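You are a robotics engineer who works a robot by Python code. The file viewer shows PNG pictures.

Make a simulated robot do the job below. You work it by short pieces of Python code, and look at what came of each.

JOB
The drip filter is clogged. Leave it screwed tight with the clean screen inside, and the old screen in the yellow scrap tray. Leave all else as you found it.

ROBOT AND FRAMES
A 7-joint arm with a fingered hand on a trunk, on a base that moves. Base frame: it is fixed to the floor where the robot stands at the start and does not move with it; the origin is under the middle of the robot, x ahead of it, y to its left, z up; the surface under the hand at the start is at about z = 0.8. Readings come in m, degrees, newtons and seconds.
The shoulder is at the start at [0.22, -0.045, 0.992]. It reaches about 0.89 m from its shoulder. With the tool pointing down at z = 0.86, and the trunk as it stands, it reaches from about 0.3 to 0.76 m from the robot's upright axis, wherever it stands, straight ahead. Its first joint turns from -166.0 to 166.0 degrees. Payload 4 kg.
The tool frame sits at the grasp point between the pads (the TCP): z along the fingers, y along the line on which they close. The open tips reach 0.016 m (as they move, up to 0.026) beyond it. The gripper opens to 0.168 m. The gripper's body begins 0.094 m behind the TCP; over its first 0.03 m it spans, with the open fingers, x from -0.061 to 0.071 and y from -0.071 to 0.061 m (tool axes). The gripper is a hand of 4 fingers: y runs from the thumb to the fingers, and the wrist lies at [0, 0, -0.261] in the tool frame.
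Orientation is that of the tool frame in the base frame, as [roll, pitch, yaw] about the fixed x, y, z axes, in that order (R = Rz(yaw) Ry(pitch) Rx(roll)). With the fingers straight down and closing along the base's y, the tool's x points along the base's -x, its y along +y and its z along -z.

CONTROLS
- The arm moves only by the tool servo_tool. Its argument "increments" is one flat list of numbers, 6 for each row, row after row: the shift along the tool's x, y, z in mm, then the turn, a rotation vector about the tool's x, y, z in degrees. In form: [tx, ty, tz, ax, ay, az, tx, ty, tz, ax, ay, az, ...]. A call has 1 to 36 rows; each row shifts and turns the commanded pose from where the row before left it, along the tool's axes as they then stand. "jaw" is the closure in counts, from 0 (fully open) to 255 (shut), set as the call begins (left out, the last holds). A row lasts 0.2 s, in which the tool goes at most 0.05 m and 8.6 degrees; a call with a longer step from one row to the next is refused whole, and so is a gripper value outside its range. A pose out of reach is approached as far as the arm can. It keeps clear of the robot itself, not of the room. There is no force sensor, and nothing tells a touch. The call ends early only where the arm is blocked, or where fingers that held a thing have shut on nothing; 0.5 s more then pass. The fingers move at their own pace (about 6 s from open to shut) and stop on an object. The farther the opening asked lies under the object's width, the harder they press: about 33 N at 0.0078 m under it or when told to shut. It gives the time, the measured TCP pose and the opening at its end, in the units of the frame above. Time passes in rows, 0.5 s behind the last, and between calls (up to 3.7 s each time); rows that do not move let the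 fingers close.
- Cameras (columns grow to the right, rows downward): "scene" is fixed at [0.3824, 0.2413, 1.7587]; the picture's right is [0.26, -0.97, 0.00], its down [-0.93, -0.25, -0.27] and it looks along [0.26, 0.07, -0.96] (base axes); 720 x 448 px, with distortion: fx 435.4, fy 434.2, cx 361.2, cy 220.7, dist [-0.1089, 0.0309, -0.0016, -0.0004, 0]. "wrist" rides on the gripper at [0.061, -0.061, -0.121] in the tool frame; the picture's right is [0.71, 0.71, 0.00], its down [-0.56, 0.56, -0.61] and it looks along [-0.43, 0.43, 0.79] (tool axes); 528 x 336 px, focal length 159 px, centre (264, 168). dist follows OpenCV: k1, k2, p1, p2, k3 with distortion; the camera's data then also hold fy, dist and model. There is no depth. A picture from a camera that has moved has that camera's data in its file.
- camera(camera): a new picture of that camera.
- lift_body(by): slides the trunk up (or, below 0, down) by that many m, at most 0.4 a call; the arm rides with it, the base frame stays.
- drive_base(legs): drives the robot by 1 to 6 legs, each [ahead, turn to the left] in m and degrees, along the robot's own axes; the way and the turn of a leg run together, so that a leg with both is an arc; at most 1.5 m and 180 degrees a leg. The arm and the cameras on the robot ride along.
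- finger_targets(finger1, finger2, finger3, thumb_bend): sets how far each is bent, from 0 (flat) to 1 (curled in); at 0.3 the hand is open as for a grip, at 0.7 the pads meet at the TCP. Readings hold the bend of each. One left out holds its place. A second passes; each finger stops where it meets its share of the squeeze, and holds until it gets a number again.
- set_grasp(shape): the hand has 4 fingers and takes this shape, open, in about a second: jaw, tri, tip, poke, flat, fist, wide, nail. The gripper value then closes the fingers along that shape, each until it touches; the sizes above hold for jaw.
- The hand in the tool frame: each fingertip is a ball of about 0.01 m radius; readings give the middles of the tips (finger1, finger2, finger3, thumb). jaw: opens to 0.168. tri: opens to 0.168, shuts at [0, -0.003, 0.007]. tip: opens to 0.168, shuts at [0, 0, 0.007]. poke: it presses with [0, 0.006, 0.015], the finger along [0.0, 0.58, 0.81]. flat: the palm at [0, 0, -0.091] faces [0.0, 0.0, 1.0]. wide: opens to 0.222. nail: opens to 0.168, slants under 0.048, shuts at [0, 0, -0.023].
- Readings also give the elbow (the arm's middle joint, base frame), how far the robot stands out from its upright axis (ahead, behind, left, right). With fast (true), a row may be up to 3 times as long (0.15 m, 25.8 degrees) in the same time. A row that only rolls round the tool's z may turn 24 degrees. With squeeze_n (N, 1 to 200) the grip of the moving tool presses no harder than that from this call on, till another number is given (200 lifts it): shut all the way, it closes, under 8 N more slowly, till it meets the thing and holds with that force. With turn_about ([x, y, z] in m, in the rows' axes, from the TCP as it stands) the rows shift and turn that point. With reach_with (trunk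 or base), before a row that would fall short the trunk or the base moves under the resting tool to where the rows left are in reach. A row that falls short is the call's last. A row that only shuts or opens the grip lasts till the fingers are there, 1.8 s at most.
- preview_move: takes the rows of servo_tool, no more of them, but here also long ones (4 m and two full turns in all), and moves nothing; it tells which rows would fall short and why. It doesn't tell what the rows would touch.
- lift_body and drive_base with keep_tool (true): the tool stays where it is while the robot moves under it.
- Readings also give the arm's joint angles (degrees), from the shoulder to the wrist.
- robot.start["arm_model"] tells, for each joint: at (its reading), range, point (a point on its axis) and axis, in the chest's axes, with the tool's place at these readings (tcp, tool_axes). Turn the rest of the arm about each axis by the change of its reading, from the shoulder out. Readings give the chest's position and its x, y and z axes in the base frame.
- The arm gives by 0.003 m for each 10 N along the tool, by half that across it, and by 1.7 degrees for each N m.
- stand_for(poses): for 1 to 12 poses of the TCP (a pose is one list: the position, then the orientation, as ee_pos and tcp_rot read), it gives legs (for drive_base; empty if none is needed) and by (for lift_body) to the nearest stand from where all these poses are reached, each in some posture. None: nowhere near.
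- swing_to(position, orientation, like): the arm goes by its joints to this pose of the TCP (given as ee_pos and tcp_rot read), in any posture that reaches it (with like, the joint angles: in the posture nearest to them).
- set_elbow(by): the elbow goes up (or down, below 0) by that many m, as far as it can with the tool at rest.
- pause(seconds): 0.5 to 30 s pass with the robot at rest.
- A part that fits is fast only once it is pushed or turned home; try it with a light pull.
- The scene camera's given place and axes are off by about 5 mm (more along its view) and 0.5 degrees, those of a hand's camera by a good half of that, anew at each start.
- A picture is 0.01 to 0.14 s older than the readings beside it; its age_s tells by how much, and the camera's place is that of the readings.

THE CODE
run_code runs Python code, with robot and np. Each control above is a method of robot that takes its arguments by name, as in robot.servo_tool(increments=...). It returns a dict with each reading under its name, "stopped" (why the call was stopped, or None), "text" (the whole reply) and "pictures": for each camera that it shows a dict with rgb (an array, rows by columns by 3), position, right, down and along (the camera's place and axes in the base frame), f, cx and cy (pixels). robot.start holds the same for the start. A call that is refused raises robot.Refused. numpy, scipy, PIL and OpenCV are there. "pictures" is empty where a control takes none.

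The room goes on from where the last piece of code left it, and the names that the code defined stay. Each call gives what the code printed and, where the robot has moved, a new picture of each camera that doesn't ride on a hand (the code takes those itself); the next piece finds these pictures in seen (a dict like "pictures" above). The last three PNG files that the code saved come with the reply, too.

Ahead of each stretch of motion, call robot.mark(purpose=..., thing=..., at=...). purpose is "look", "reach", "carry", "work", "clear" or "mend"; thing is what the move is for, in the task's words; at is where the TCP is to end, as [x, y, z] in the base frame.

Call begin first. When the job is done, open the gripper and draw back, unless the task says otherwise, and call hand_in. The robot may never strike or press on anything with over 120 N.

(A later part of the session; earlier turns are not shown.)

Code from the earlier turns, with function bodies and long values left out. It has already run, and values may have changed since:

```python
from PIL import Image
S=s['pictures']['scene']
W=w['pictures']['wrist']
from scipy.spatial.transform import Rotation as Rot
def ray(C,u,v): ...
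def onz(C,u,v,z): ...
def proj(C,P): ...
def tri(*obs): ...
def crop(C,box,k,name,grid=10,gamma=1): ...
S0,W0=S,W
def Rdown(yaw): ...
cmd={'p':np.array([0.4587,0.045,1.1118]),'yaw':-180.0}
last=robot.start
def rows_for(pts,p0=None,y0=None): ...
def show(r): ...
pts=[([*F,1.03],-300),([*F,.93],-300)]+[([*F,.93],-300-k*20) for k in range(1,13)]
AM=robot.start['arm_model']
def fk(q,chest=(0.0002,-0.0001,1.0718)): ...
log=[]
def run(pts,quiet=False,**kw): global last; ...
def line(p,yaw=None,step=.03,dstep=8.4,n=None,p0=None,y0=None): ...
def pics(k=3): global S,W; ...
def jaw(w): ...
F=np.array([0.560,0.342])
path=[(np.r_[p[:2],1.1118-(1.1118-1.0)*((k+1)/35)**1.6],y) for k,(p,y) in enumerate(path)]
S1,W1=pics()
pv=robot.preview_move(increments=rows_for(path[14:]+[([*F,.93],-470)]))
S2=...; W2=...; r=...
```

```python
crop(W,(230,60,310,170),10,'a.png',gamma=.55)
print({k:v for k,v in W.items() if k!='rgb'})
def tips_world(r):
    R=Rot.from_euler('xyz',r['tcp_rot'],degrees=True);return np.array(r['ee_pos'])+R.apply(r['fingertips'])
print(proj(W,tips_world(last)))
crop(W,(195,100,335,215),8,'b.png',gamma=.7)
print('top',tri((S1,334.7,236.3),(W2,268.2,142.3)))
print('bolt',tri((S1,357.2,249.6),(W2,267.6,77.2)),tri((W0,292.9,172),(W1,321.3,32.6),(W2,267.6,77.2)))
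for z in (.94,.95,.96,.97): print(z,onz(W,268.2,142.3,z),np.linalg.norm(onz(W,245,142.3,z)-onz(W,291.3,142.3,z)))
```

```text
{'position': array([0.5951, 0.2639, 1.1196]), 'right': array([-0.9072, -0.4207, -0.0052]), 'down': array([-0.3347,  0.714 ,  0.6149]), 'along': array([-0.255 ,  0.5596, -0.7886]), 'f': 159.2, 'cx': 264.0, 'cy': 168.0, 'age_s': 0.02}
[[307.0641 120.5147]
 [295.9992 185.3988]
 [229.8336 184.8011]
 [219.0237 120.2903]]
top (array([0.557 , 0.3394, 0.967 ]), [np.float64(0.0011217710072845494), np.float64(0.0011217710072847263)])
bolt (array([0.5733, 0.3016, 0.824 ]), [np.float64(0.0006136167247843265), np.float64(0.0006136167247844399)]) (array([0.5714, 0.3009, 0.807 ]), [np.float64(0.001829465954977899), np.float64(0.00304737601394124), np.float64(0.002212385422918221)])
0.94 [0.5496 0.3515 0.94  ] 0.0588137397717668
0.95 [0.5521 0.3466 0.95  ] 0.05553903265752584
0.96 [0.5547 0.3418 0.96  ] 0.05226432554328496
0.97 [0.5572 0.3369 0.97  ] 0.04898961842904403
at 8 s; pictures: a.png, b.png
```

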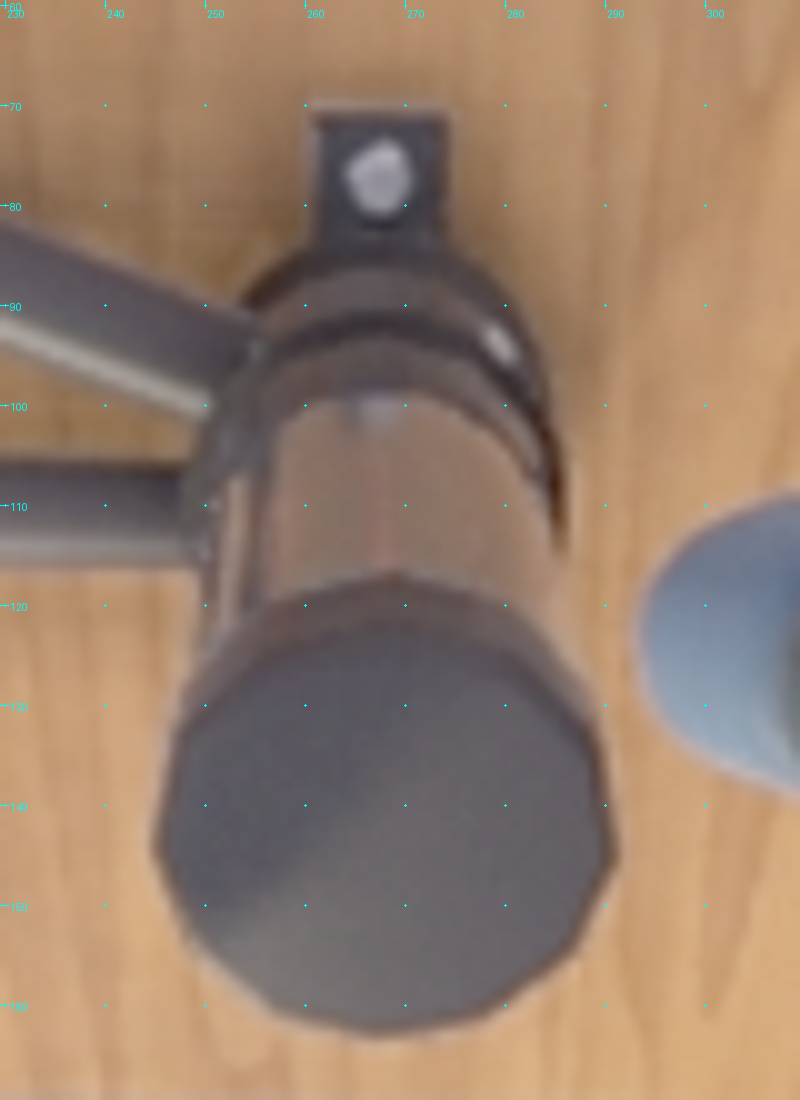

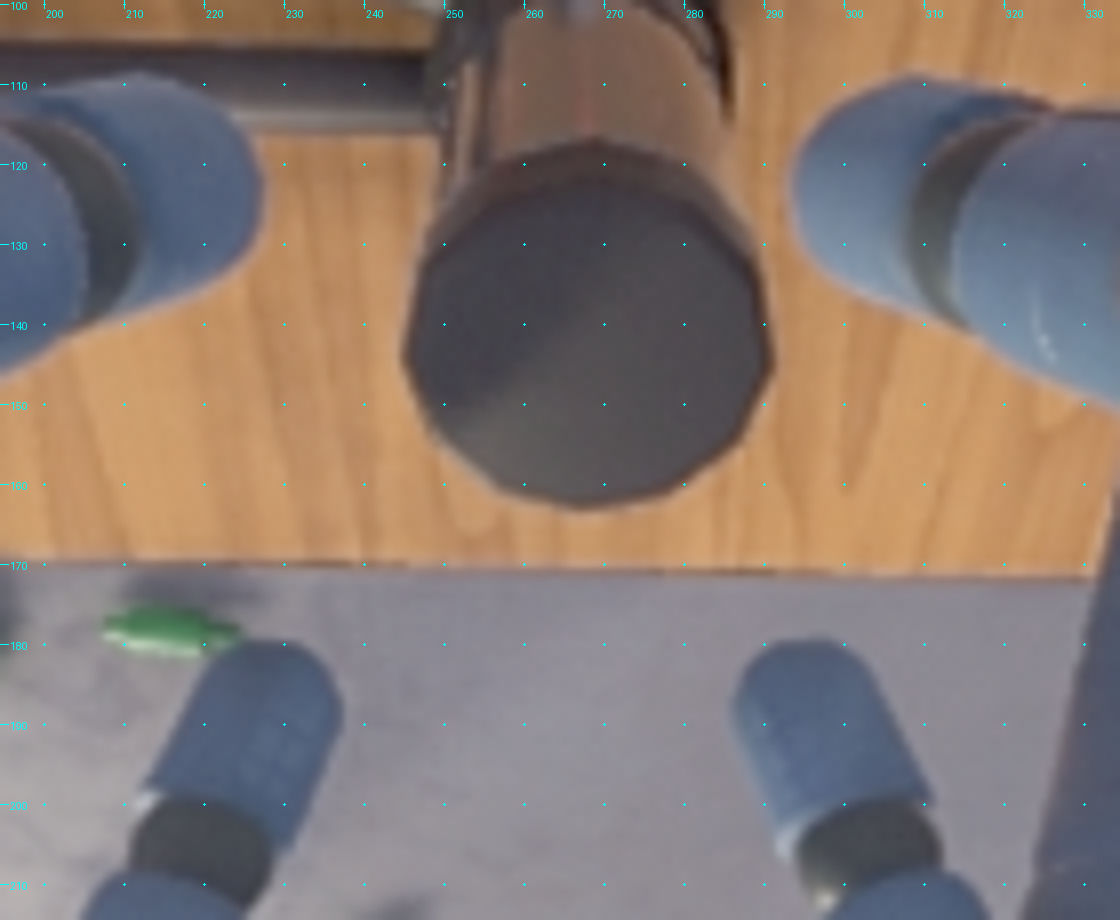

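```python
LM={
'boltR':{'S':(357.2,249.6),'W0':(292.9,172),'W1':(321.3,32.6),'W2':(267.6,77.2)},
'c1':{'S':(445.5,242),'W0':(238,151.3),'W1':(306.7,130)},
'c2':{'S':(451,271.5),'W0':(245,132.5),'W1':(281.3,132)},
'c4':{'S':(463.5,332.5),'W0':(261,83),'W1':(232,135.5)},
'g0':{'S':(482.5,256.5),'W0':(216.5,129.5),'W1':(289,155.3)},
'g1':{'S':(242,185),'W2':(190.8,180.5)},
'g2':{'S':(249,211),'W2':(216,178.5)},
'g3':{'S':(174.5,243.5),'W2':(240.5,218.7)},
'clean':{'S':(551.4,271.3),'W1':(270.2,201.5)},
'top':{'S':(334.7,236.3),'W2':(268.2,144.3)},
'o2':{'S':(522,82.5),'W1':(494.3,208.7)},
'o4':{'S':(636,69.5),'W0':(22,238.5),'W1':(398,286)},
'o1':{'S':(463,90),'W1':(494.3,208.7)},
}
CAM={'S':S1,'W0':W0,'W1':W1,'W2':W2}
from PIL import ImageDraw
def sheet(LM,name,h=12,k=7):
    items=[(n,c,uv) for n,o in LM.items() for c,uv in o.items()]
    n=len(items);cols=9;sz=2*h*k
    im=Image.new('RGB',(cols*sz,((n-1)//cols+1)*sz))
    for i,(nm,c,(u,v)) in enumerate(items):
        rgb=(S0 if c=='S' and nm in('boltR','top','g1','g2') else S2 if c=='S' else CAM[c])['rgb']
        u0,v0=int(round(u))-h,int(round(v))-h
        t=Image.fromarray(rgb).crop((u0,v0,u0+2*h,v0+2*h)).resize((sz,sz),Image.BICUBIC);d=ImageDraw.Draw(t)
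        x,y=(u-u0+.5)*k,(v-v0+.5)*k;d.line([x-5,y,x+5,y],fill='cyan');d.line([x,y-5,x,y+5],fill='cyan');d.text((2,2),nm+' '+c,fill='white')
        im.paste(t,((i%cols)*sz,(i//cols)*sz))
    im.save(name)
LM['o2']['W1']=(446.7,246.5)
sheet(LM,'a.png')
crop(W0,(130,55,400,230),5,'b.png');crop(W1,(160,80,370,220),6,'c.png')
```

```text
at 8 s; pictures: a.png, b.png, c.png
```

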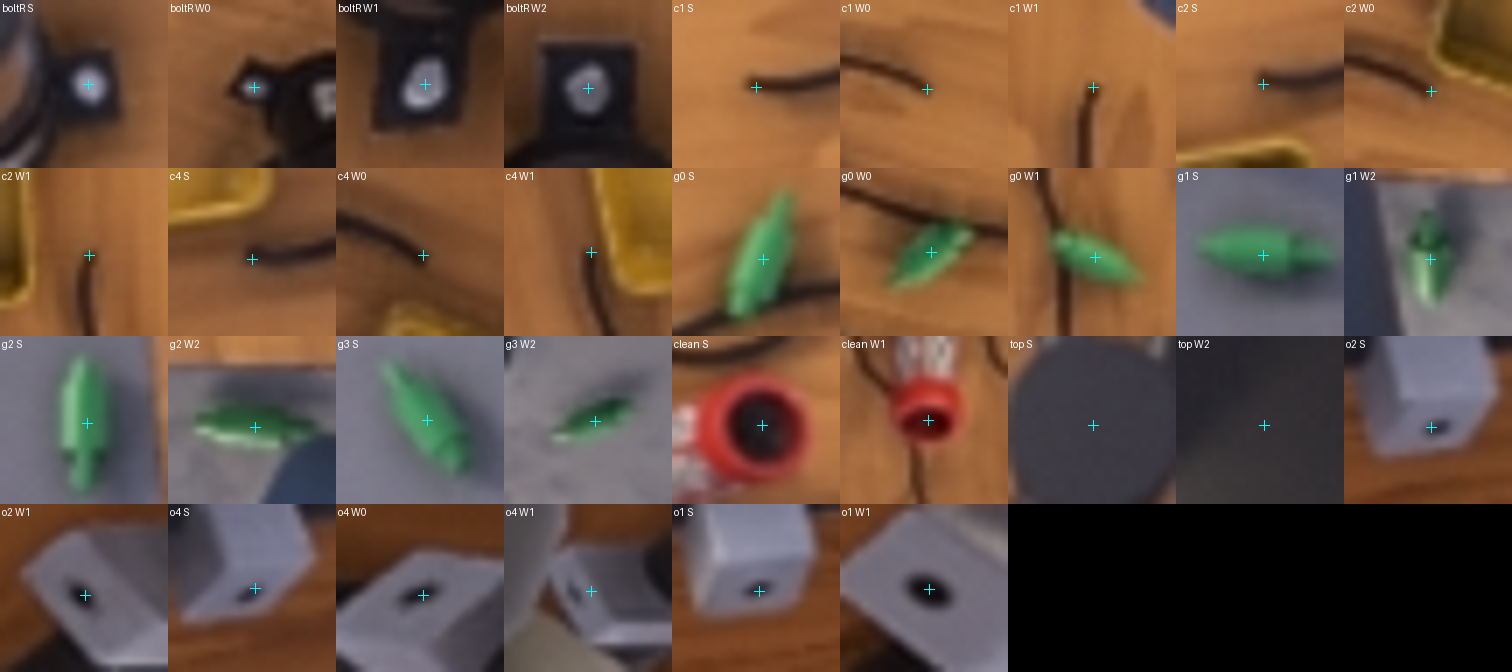

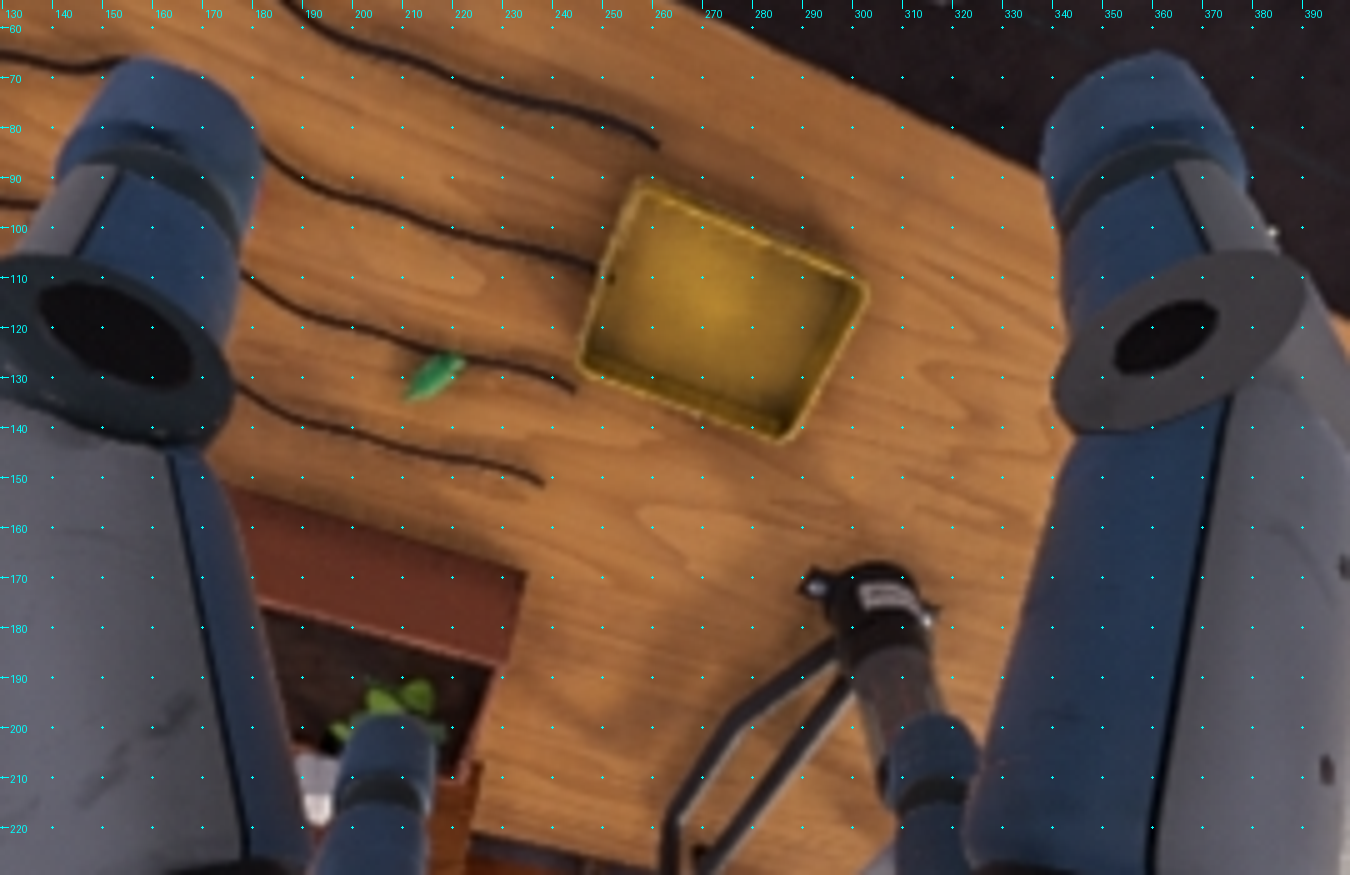

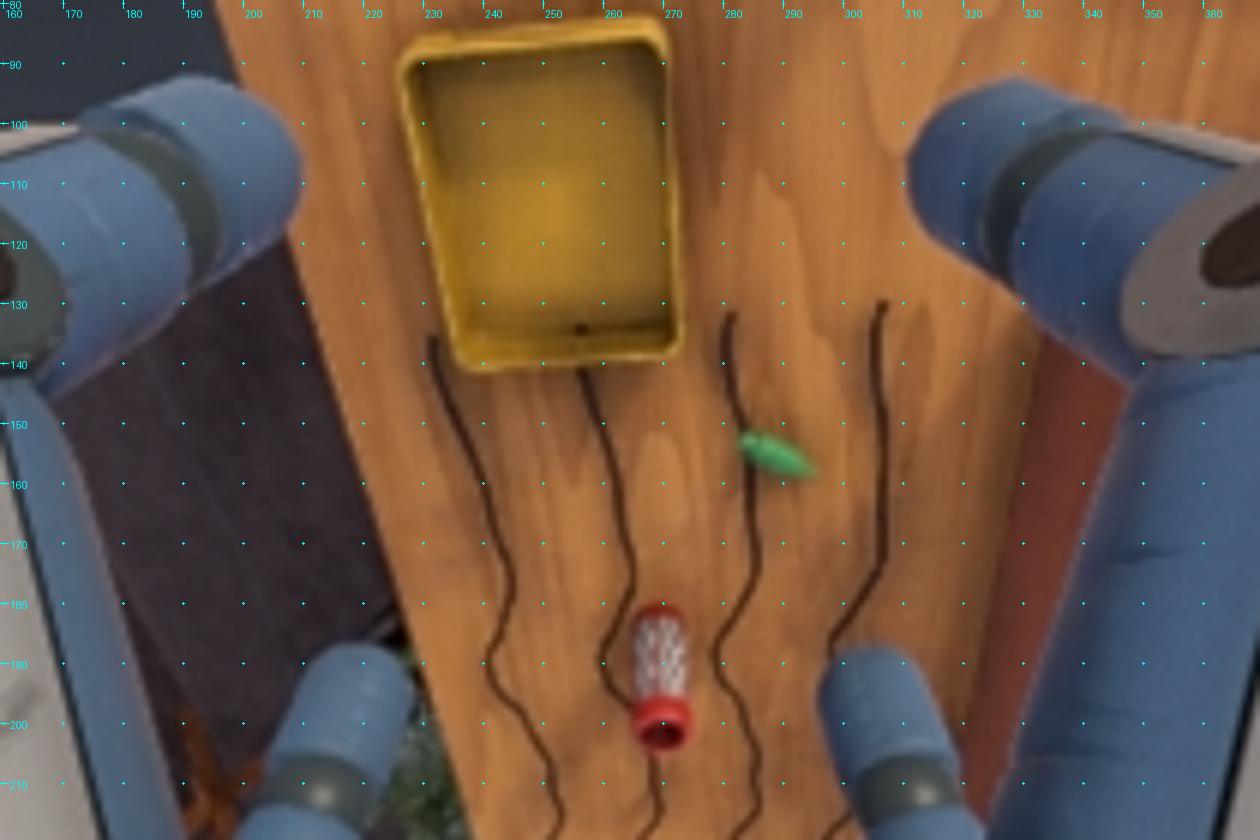

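```python
from scipy.optimize import least_squares
LM['o2']={'S':(522.7,82.6),'W1':(446.1,246.4)}
LM['o4']={'S':(634.8,70.5),'W0':(21.4,238.2),'W1':(395.3,286)}
LM['o1']={'S':(462.7,90),'W1':(494.1,208.8)}
LM['c2']['S']=(450.7,271.1);LM['c1']['S']=(445,241.7);LM['c4']['S']=(463,331.9);LM['g0']['S']=(482.2,256.2);LM['g2']['S']=(248.6,211);LM['g3']['S']=(174.2,243.2);LM['g3']['W2']=(240.2,218.4);LM['g1']['S']=(242.3,184.6)
LM['clean']['W1']=(269.9,201.6);LM['c4']['W1']=(231.7,135.3);LM['c1']['W1']=(306.5,129.7);LM['c2']['W1']=(281.3,131.6);LM['c4']['W0']=(261.3,83.6)
r1,r2=log[0][2],log[1][2]
KN=[('W2',tips_world(r2)[i],uv) for i,uv in enumerate([(307,122.7),(295,188.2),(228.3,188.4),(213.8,122.5)])]
KN+=[('W1',tips_world(r1)[i],uv) for i,uv in enumerate([(326.5,108),(304.8,195.6),(219.5,195.2),(194,107.5)])]
def adj(C,x):
    B=np.array([C['right'],C['down'],C['along']]).T
    B2=B@Rot.from_rotvec(x[3:6]).as_matrix();D=dict(C)
    D['position']=np.array(C['position'])+B@x[:3];D['right'],D['down'],D['along']=B2.T;return D
def BA():
    global XW,XS,P
    names=list(LM);P0=np.array([tri(*[(CAM[c],*uv) for c,uv in LM[n].items()])[0] for n in names])
    def res(x):
        C={c:adj(CAM[c],x[6:12] if c[0]=='S' else x[:6]) for c in CAM};P=x[12:].reshape(-1,3);o=[]
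        for n,p in zip(names,P):
            for c,uv in LM[n].items(): o+=list((proj(C[c],p)[0]-uv)/.4)
        for c,p,uv in KN: o+=list((proj(C[c],p)[0]-uv)/1.0)
        o+=list(x[:3]/.003)+list(x[3:6]/.006)+list(x[6:9]/[.005,.005,.008])+list(x[9:12]/.009)
        return np.array(o)
    s=least_squares(res,np.r_[np.zeros(12),P0.ravel()],x_scale=.01)
    XW,XS=s.x[:6],s.x[6:12];P=dict(zip(names,s.x[12:].reshape(-1,3)))
    print(XW,XS,'rms',np.sqrt(np.mean(s.fun**2)),np.abs(s.fun).max())
    for n in names: print(n,P[n])
BA()
cs=lambda C:adj(C,XS); cw=lambda C:adj(C,XW)
zb=P['boltR'][2];print('base centre',(onz(cs(S0),357.2,249.6,zb)+onz(cs(S0),319.8,254.9,zb))/2)
z=P['top'][2];print('dia',np.linalg.norm(onz(cw(W2),245,144,z)-onz(cw(W2),291.3,144.7,z)))
print('clean base',onz(cs(S1),536.2,277.7,.8))
```

```text
[ 0.0023 -0.0026  0.0035  0.0031  0.0002 -0.0004] [-0.0006 -0.0002  0.001  -0.0082  0.0012  0.0043] rms 0.5033814180085598 2.293707567268484
boltR [0.5703 0.3009 0.8032]
c1 [0.6388 0.1145 0.8021]
c2 [0.5763 0.088  0.8022]
c4 [0.4529 0.0331 0.7996]
g0 [0.6277 0.0251 0.8008]
g1 [0.6502 0.6015 0.8048]
g2 [0.5921 0.5654 0.8059]
g3 [0.4751 0.7098 0.8013]
clean [ 0.6129 -0.1053  0.8783]
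top [0.5532 0.3393 0.9618]
o2 [0.9162 0.0649 1.0468]
o4 [ 1.0129 -0.154   1.0448]
o1 [0.8669 0.1738 1.0482]
base centre [0.5536 0.3399 0.8032]
dia 0.05062139706860829
clean base [ 0.6104 -0.1041  0.8   ]
at 8 s; pictures: none, as the robot has not moved
```

```python
F=np.array([0.5534,0.3395])
def overlay(C,box,k,name,rings,gamma=.6):
    im=crop(C,box,k,name,gamma=gamma);d=ImageDraw.Draw(im);t=np.linspace(0,2*np.pi,73)
    for (x,y,z,r,col) in rings:
        uv=proj(C,np.c_[x+r*np.cos(t),y+r*np.sin(t),z+0*t]);uv=(uv-box[:2]+.5)*k
        for p in uv: d.ellipse([p[0]-1,p[1]-1,p[0]+1,p[1]+1],fill=col)
    im.save(name)
rg=[(*F,.962,.0253,'lime'),(*F,.947,.0253,'yellow'),(*F,.85,.0253,'red'),(*F,.80,.03,'white')]
overlay(cw(W2),(230,60,310,170),10,'a.png',rg);overlay(cw(W0),(275,155,345,225),14,'b.png',rg);overlay(cs(S0),(305,210,375,280),14,'c.png',rg)
```

```text
at 8 s; pictures: a.png, b.png, c.png
```

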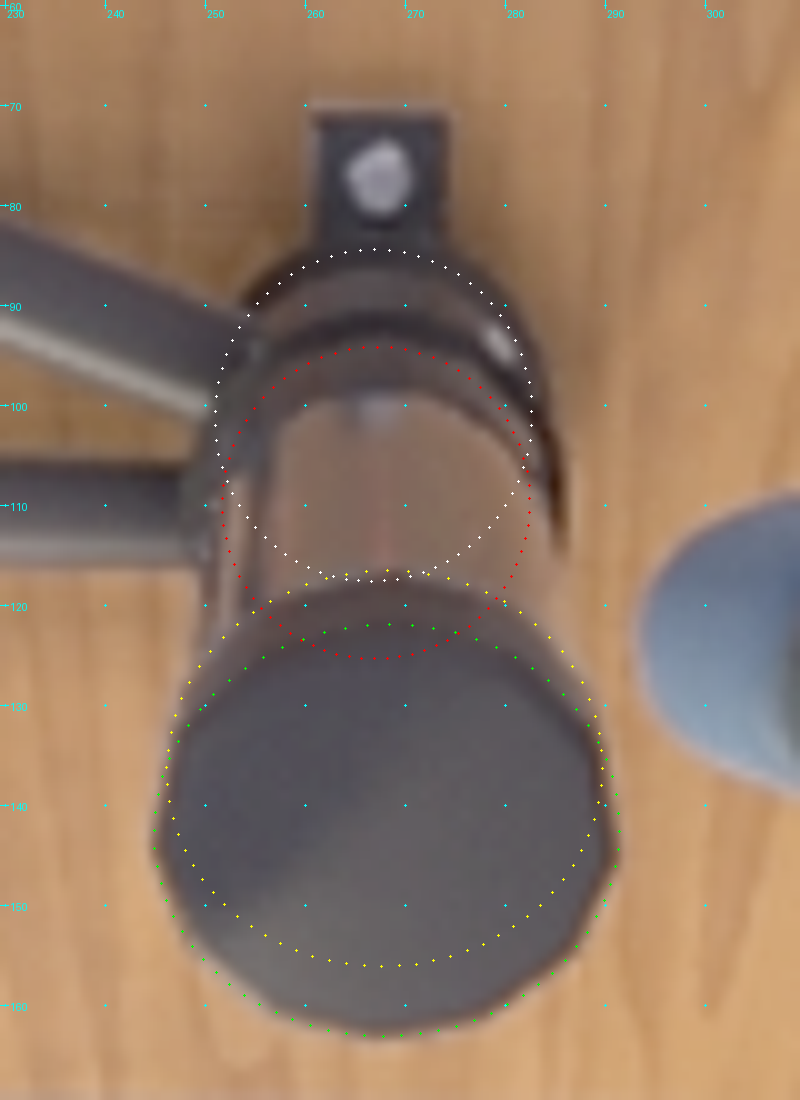

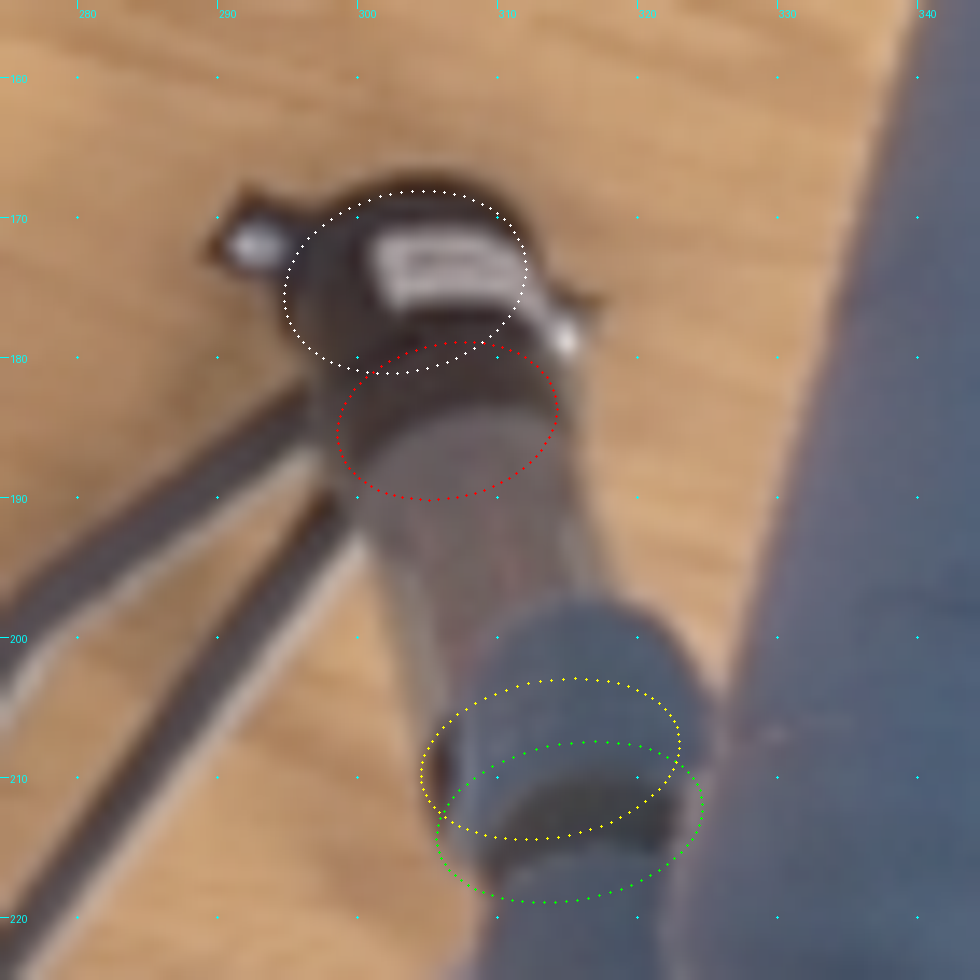

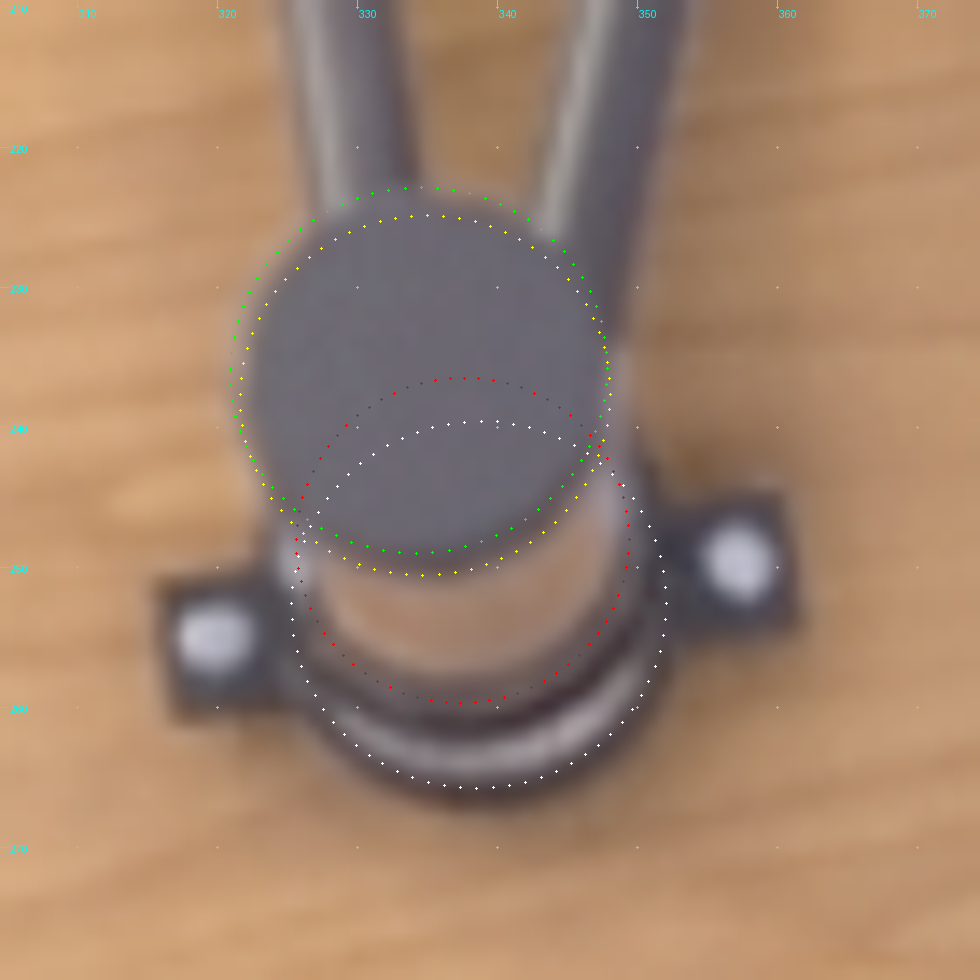

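```python
robot.mark(purpose='reach',thing='drip filter bowl',at=[*F,0.943])
r=run(line([F[0]-.0001,F[1]-.0007,.943],step=.015),jaw=jaw(.072))
S3,W3=pics()
crop(W,(215,95,315,235),7,'a.png',gamma=.6)
print(tips_world(r))
```

```text
{'stopped': None, 'time_s': 9.5, 'ee_pos': [0.5518, 0.3396, 0.9417], 'tcp_rot': [179.9, 0.3, -110.0], 'grip_width': 0.071, 'bend': [0.53, 0.53, 0.53, 0.53], 'joint angles': [-77.5, 48.2, 61.3, 28.4, 69.9, 90.2, 159.4], 'chest position': [-0.0003, 0.0003, 1.0706]}
  tips [[0.0451, 0.0002, 0.0069], [0.0, 0.0449, 0.0076], [-0.0441, 0.0, 0.0069], [0.0001, -0.0448, 0.0074]]
  cmd [0.5533 0.3388 0.943 ] -470.0 err mm [-1.5  0.8 -1.3] yaw err 0.0
[[0.5362 0.2973 0.9346]
 [0.5096 0.355  0.9342]
 [0.5669 0.3811 0.935 ]
 [0.5939 0.3242 0.9342]]
at 10 s; pictures: scene, w.png, a.png
```

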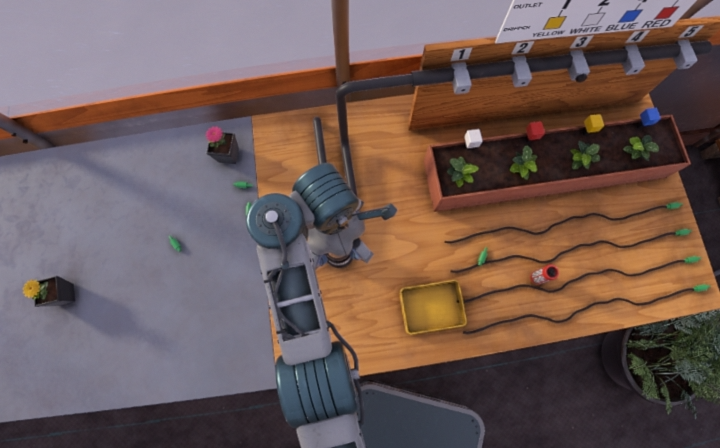

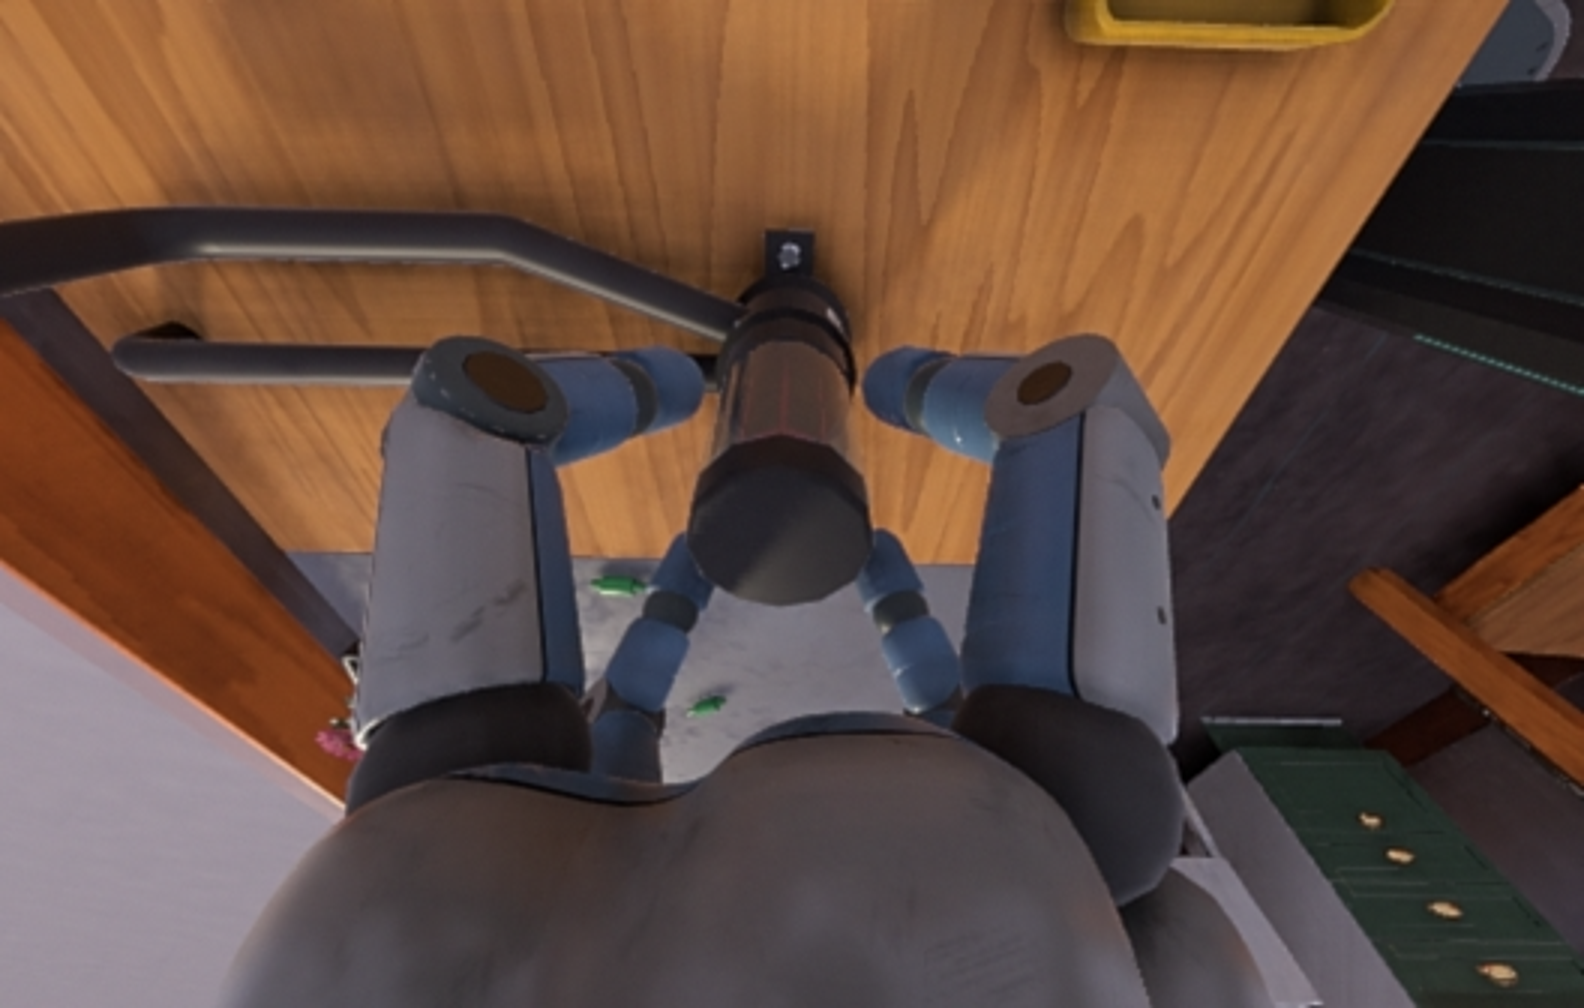

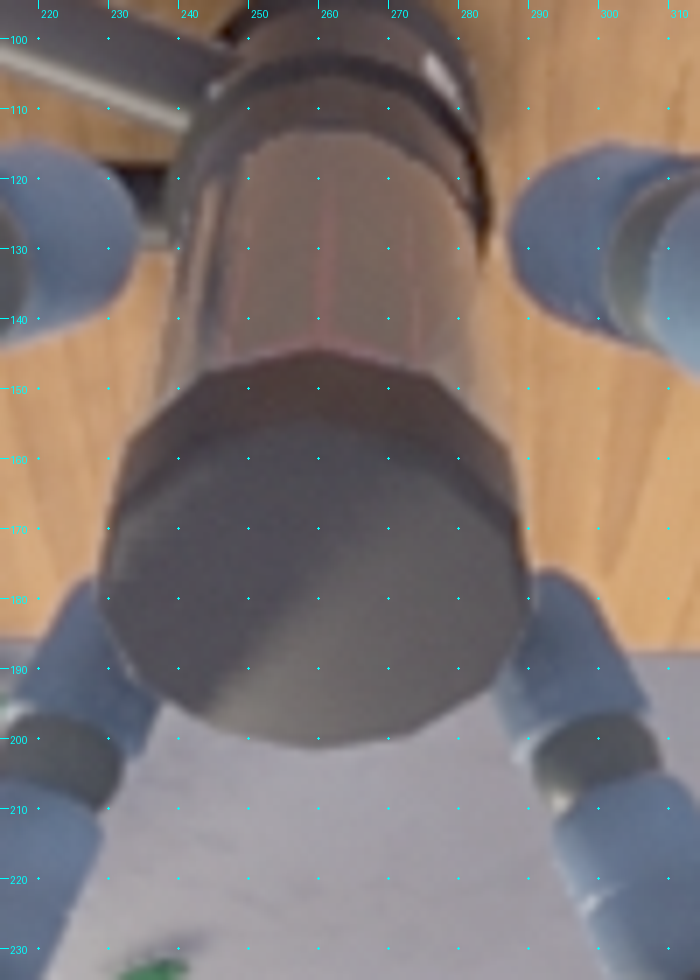

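```python
CAM['W3']=W3
LM['top']['W3']=(259.5,178.7);LM['boltR']['W3']=(262.8,84.6);LM['g2']['W3']=(206,194.4);LM['g3']['W3']=(235,234.5)
BA()
print(tri((cw(W2),268.2,144.3),(cw(W3),259.5,178.7)))
p=cmd['p']+[.001,0,0]
r=run([(p,cmd['yaw'])]*2,jaw=255)
print(tips_world(r),tips_world(r).mean(0))
S4,W4=pics()
```

```text
[ 0.0023 -0.0026  0.0032  0.0037  0.0005 -0.0013] [-0.0009  0.0002 -0.0007 -0.0077  0.0008  0.0036] rms 0.5978908202637471 2.470304787933401
boltR [0.5702 0.3015 0.8028]
c1 [0.6391 0.1147 0.8012]
c2 [0.5765 0.0881 0.8014]
c4 [0.4528 0.033  0.7988]
g0 [0.628  0.025  0.7999]
g1 [0.6505 0.6035 0.8029]
g2 [0.5928 0.5679 0.8027]
g3 [0.4746 0.712  0.7995]
clean [ 0.6132 -0.1056  0.8777]
top [0.5534 0.3405 0.9588]
o2 [0.9174 0.0651 1.0464]
o4 [ 1.0144 -0.1542  1.0445]
o1 [0.8678 0.1743 1.0479]
(array([0.5527, 0.3417, 0.9572]), [np.float64(0.0005719020539608562), np.float64(0.0005719020539610552)])
{'stopped': None, 'time_s': 11.6, 'ee_pos': [0.555, 0.3406, 0.9405], 'tcp_rot': [179.8, 0.2, -110.0], 'grip_width': 0.0475, 'bend': [0.59, 0.6, 0.6, 0.59], 'joint angles': [-76.8, 47.4, 61.1, 28.8, 69.6, 90.2, 159.9], 'chest position': [-0.0005, 0.0, 1.0713]}
  tips [[0.0321, -0.0002, 0.0054], [0.0, 0.0317, 0.0064], [-0.0309, -0.0007, 0.0057], [-0.0006, -0.0299, 0.0059]]
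  cmd [0.5543 0.3388 0.943 ] -470.0 err mm [ 0.7  1.8 -2.5] yaw err 0.0
[[0.5442 0.3104 0.935 ]
 [0.5252 0.3515 0.9342]
 [0.5662 0.3694 0.9349]
 [0.5833 0.331  0.9345]] [0.5547 0.3406 0.9347]
at 12 s; pictures: scene, w.png
```

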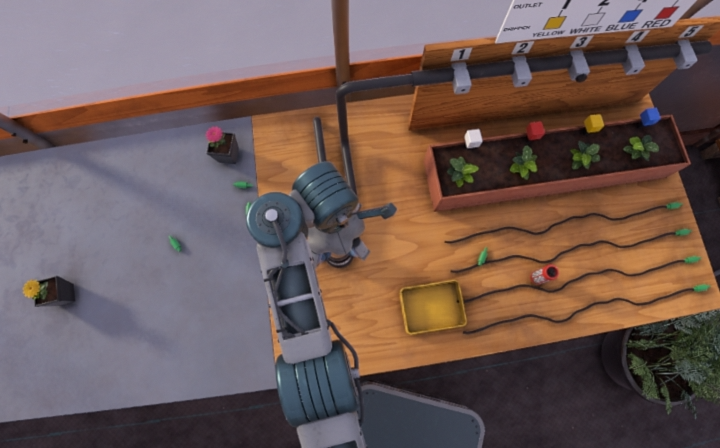

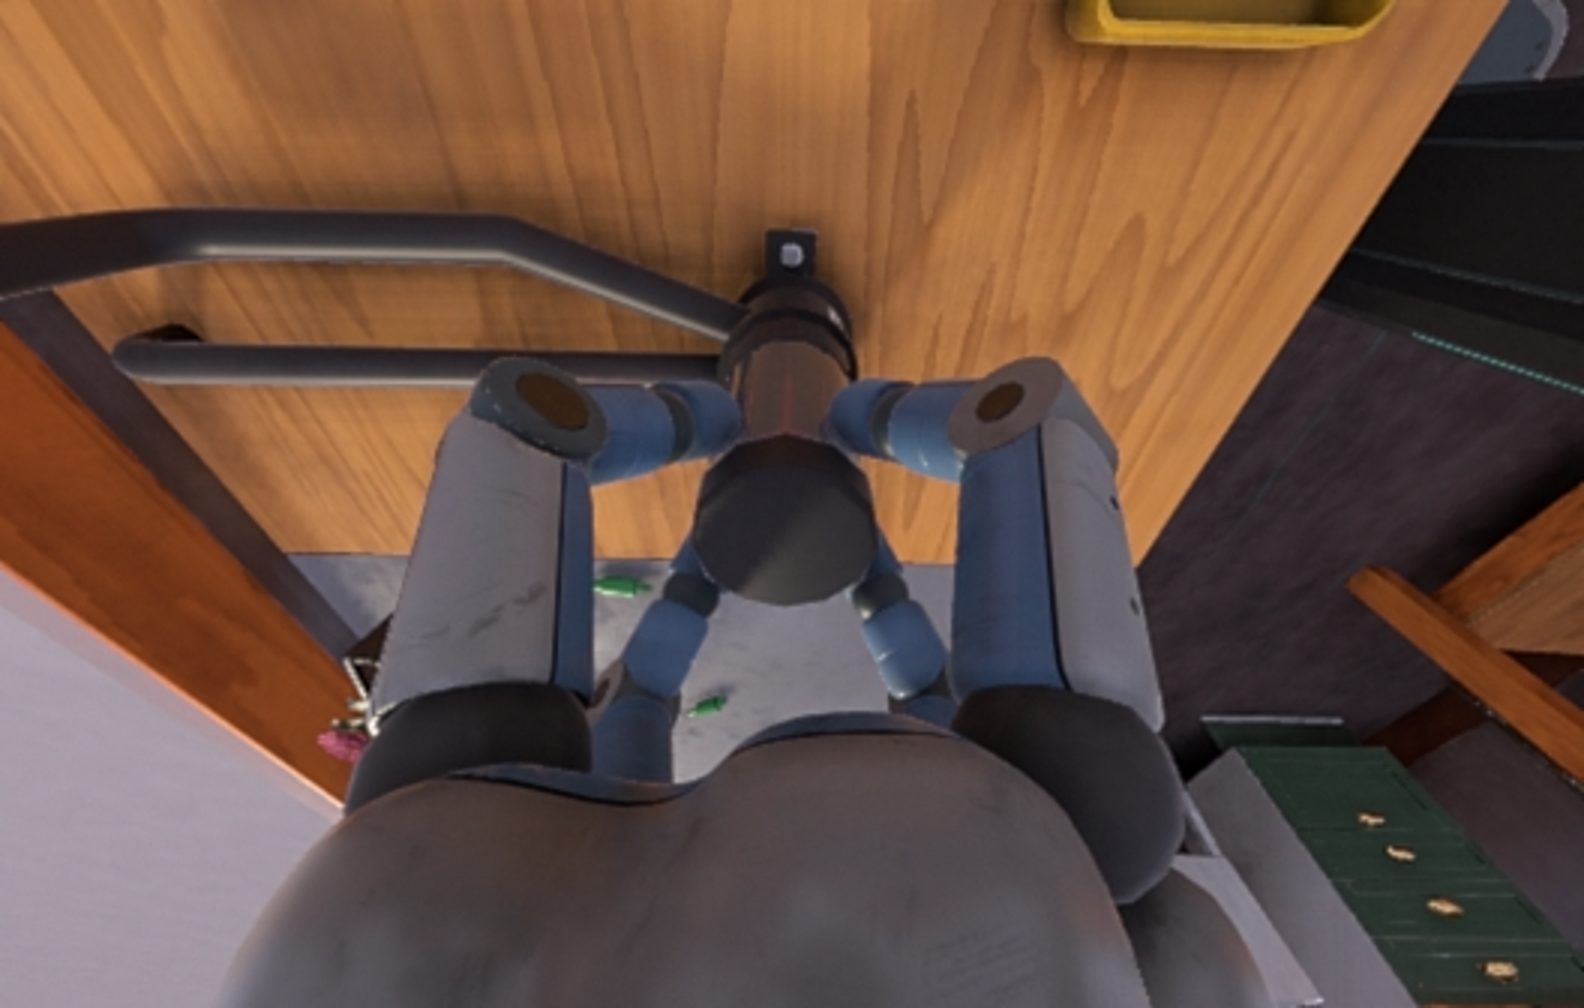

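```python
F=np.array([0.5542,0.3400])
robot.mark(purpose='work',thing='drip filter bowl (unscrew)',at=[*F,0.947])
a=line([*F,.943],-455,n=2)
b=line([*F,.944],-365,n=6,p0=a[-1][0],y0=-455)
try: r=run(a+b)
except robot.Refused as e:
    print('refused',e); r=run(a+line([*F,.944],-365,p0=a[-1][0],y0=-455))
print(tips_world(r).mean(0))
S5,W5=pics()
ims=[crop(c,(215,75,315,215),7,'a.png',gamma=.6) for c in (W4,W5)]
def side(ims,name):
    o=Image.new('RGB',(sum(i.width for i in ims),max(i.height for i in ims)));x=0
    for i in ims:o.paste(i,(x,0));x+=i.width
    o.save(name)
side(ims,'a.png')
```

```text
{'stopped': None, 'time_s': 13.6, 'ee_pos': [0.5536, 0.3396, 0.9421], 'tcp_rot': [179.8, 0.0, -4.6], 'grip_width': 0.0475, 'bend': [0.59, 0.59, 0.6, 0.59], 'joint angles': [-89.7, 66.0, 60.6, 29.7, 31.6, 89.7, 86.9], 'chest position': [-0.0008, -0.0006, 1.0705]}
  tips [[0.0321, -0.0002, 0.0054], [0.0, 0.0317, 0.0064], [-0.0309, -0.0007, 0.0057], [-0.0006, -0.0299, 0.0059]]
  cmd [0.5542 0.34   0.944 ] -365.0 err mm [-0.6 -0.4 -1.9] yaw err 0.4
[0.5537 0.3393 0.9363]
at 14 s; pictures: scene, w.png, a.png
```

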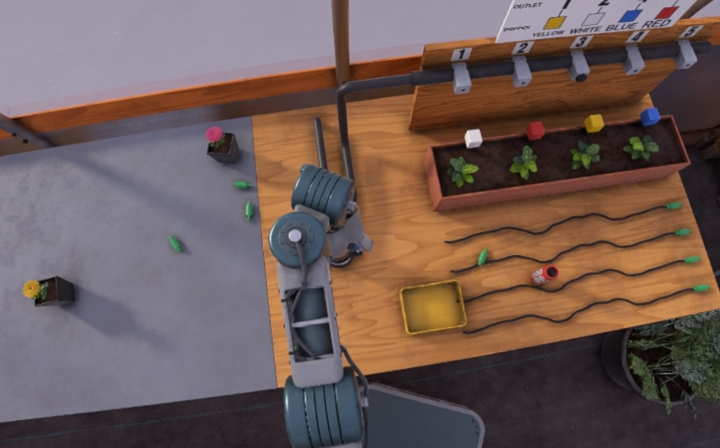

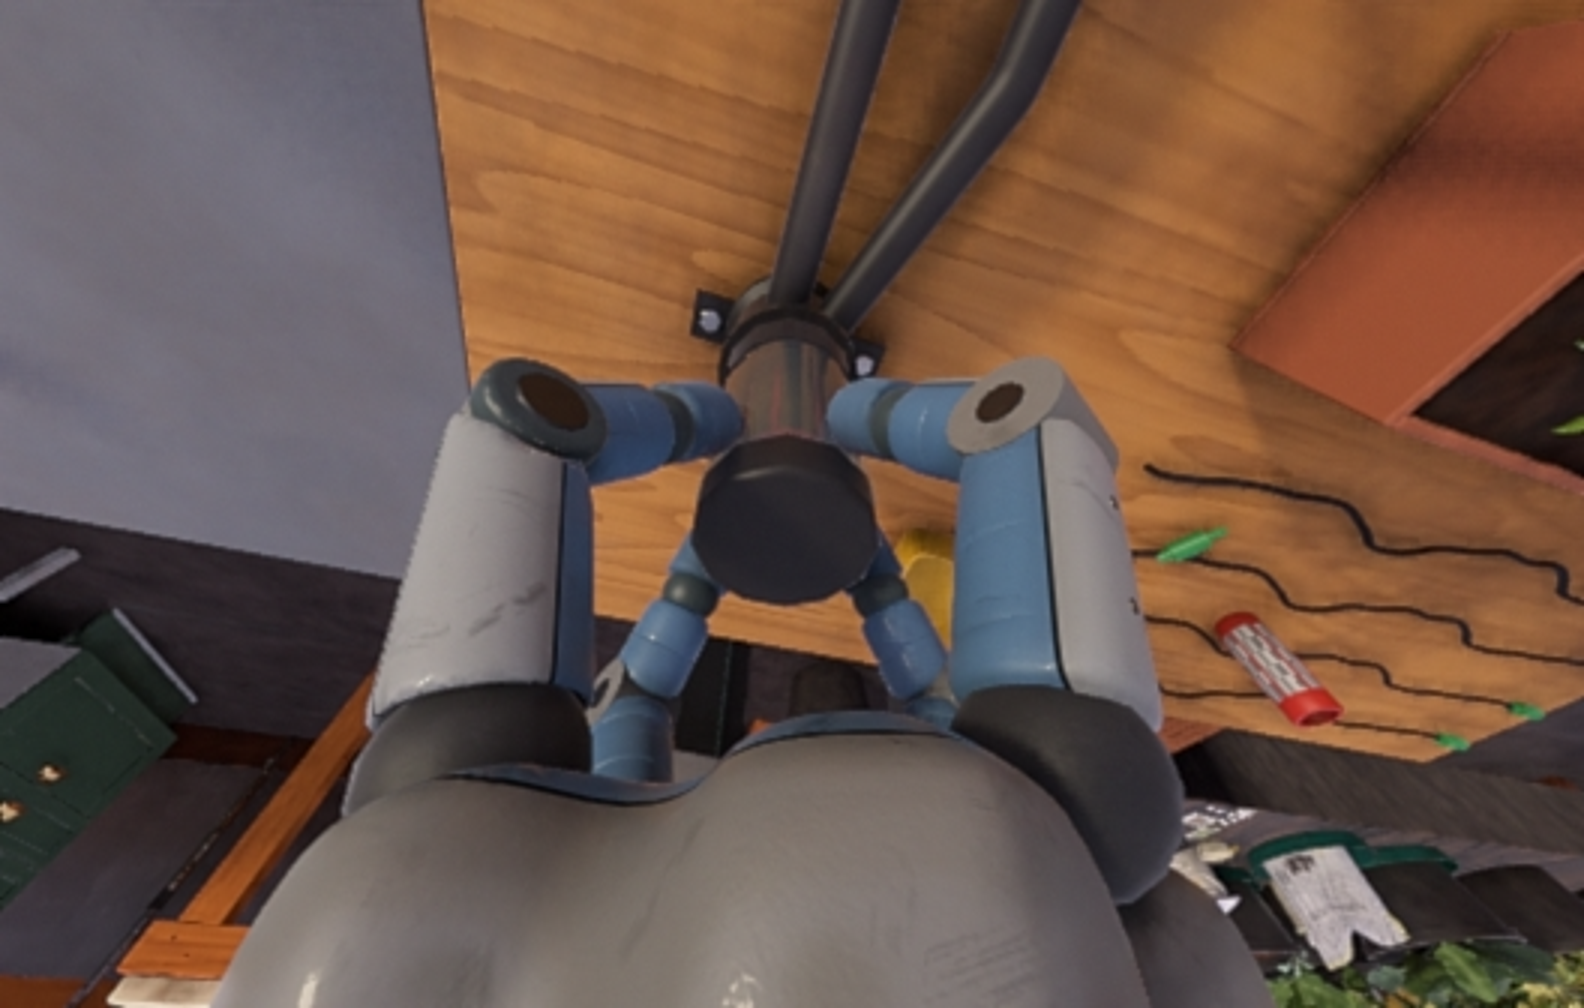

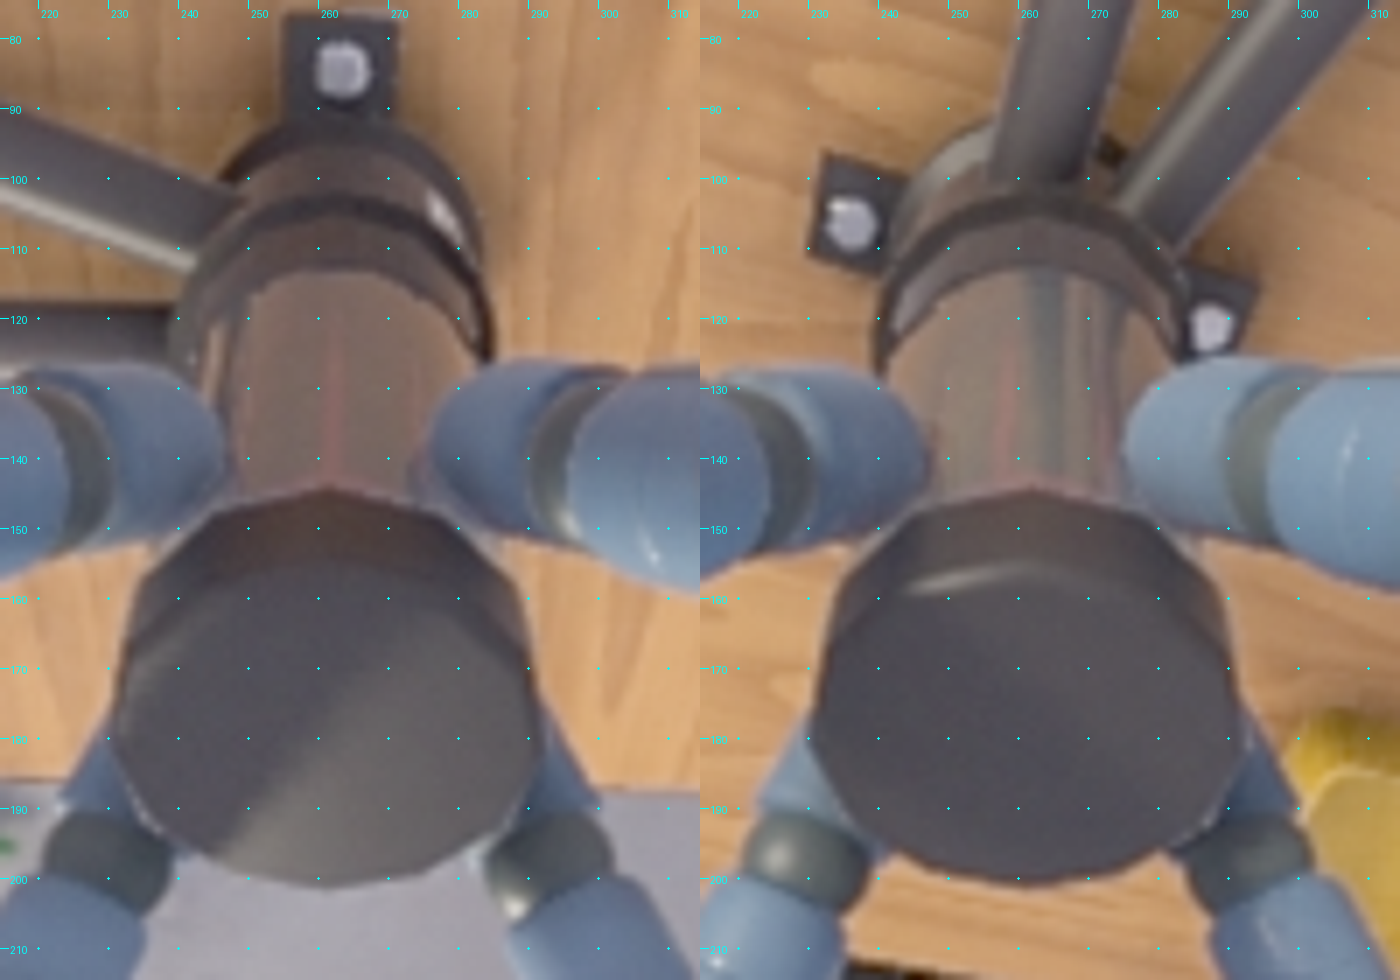

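```python
r=run(line([*F,.948],-205,dstep=16))
print(tips_world(r).mean(0));print(r['text'].split('\n')[9])
S6,W6=pics()
side([crop(c,(215,75,315,215),7,'a.png',gamma=.6) for c in (W5,W6)],'a.png')
```

```text
{'stopped': None, 'time_s': 16.1, 'ee_pos': [0.5556, 0.3395, 0.9437], 'tcp_rot': [-179.8, -0.2, 155.1], 'grip_width': 0.0475, 'bend': [0.59, 0.6, 0.6, 0.59], 'joint angles': [-92.0, 73.1, 58.8, 32.4, -1.2, 89.1, -45.1], 'chest position': [0.0006, 0.0003, 1.0699]}
  tips [[0.0321, -0.0002, 0.0054], [0.0, 0.0317, 0.0064], [-0.0309, -0.0007, 0.0057], [0.0007, -0.0319, 0.006]]
  cmd [0.5542 0.34   0.948 ] -205.0 err mm [ 1.4 -0.5 -4.3] yaw err 0.1
[0.555  0.3394 0.9378]
joints allow a turn about the tool's z of: [280.0, -200.0]
at 16 s; pictures: scene, w.png, a.png
```

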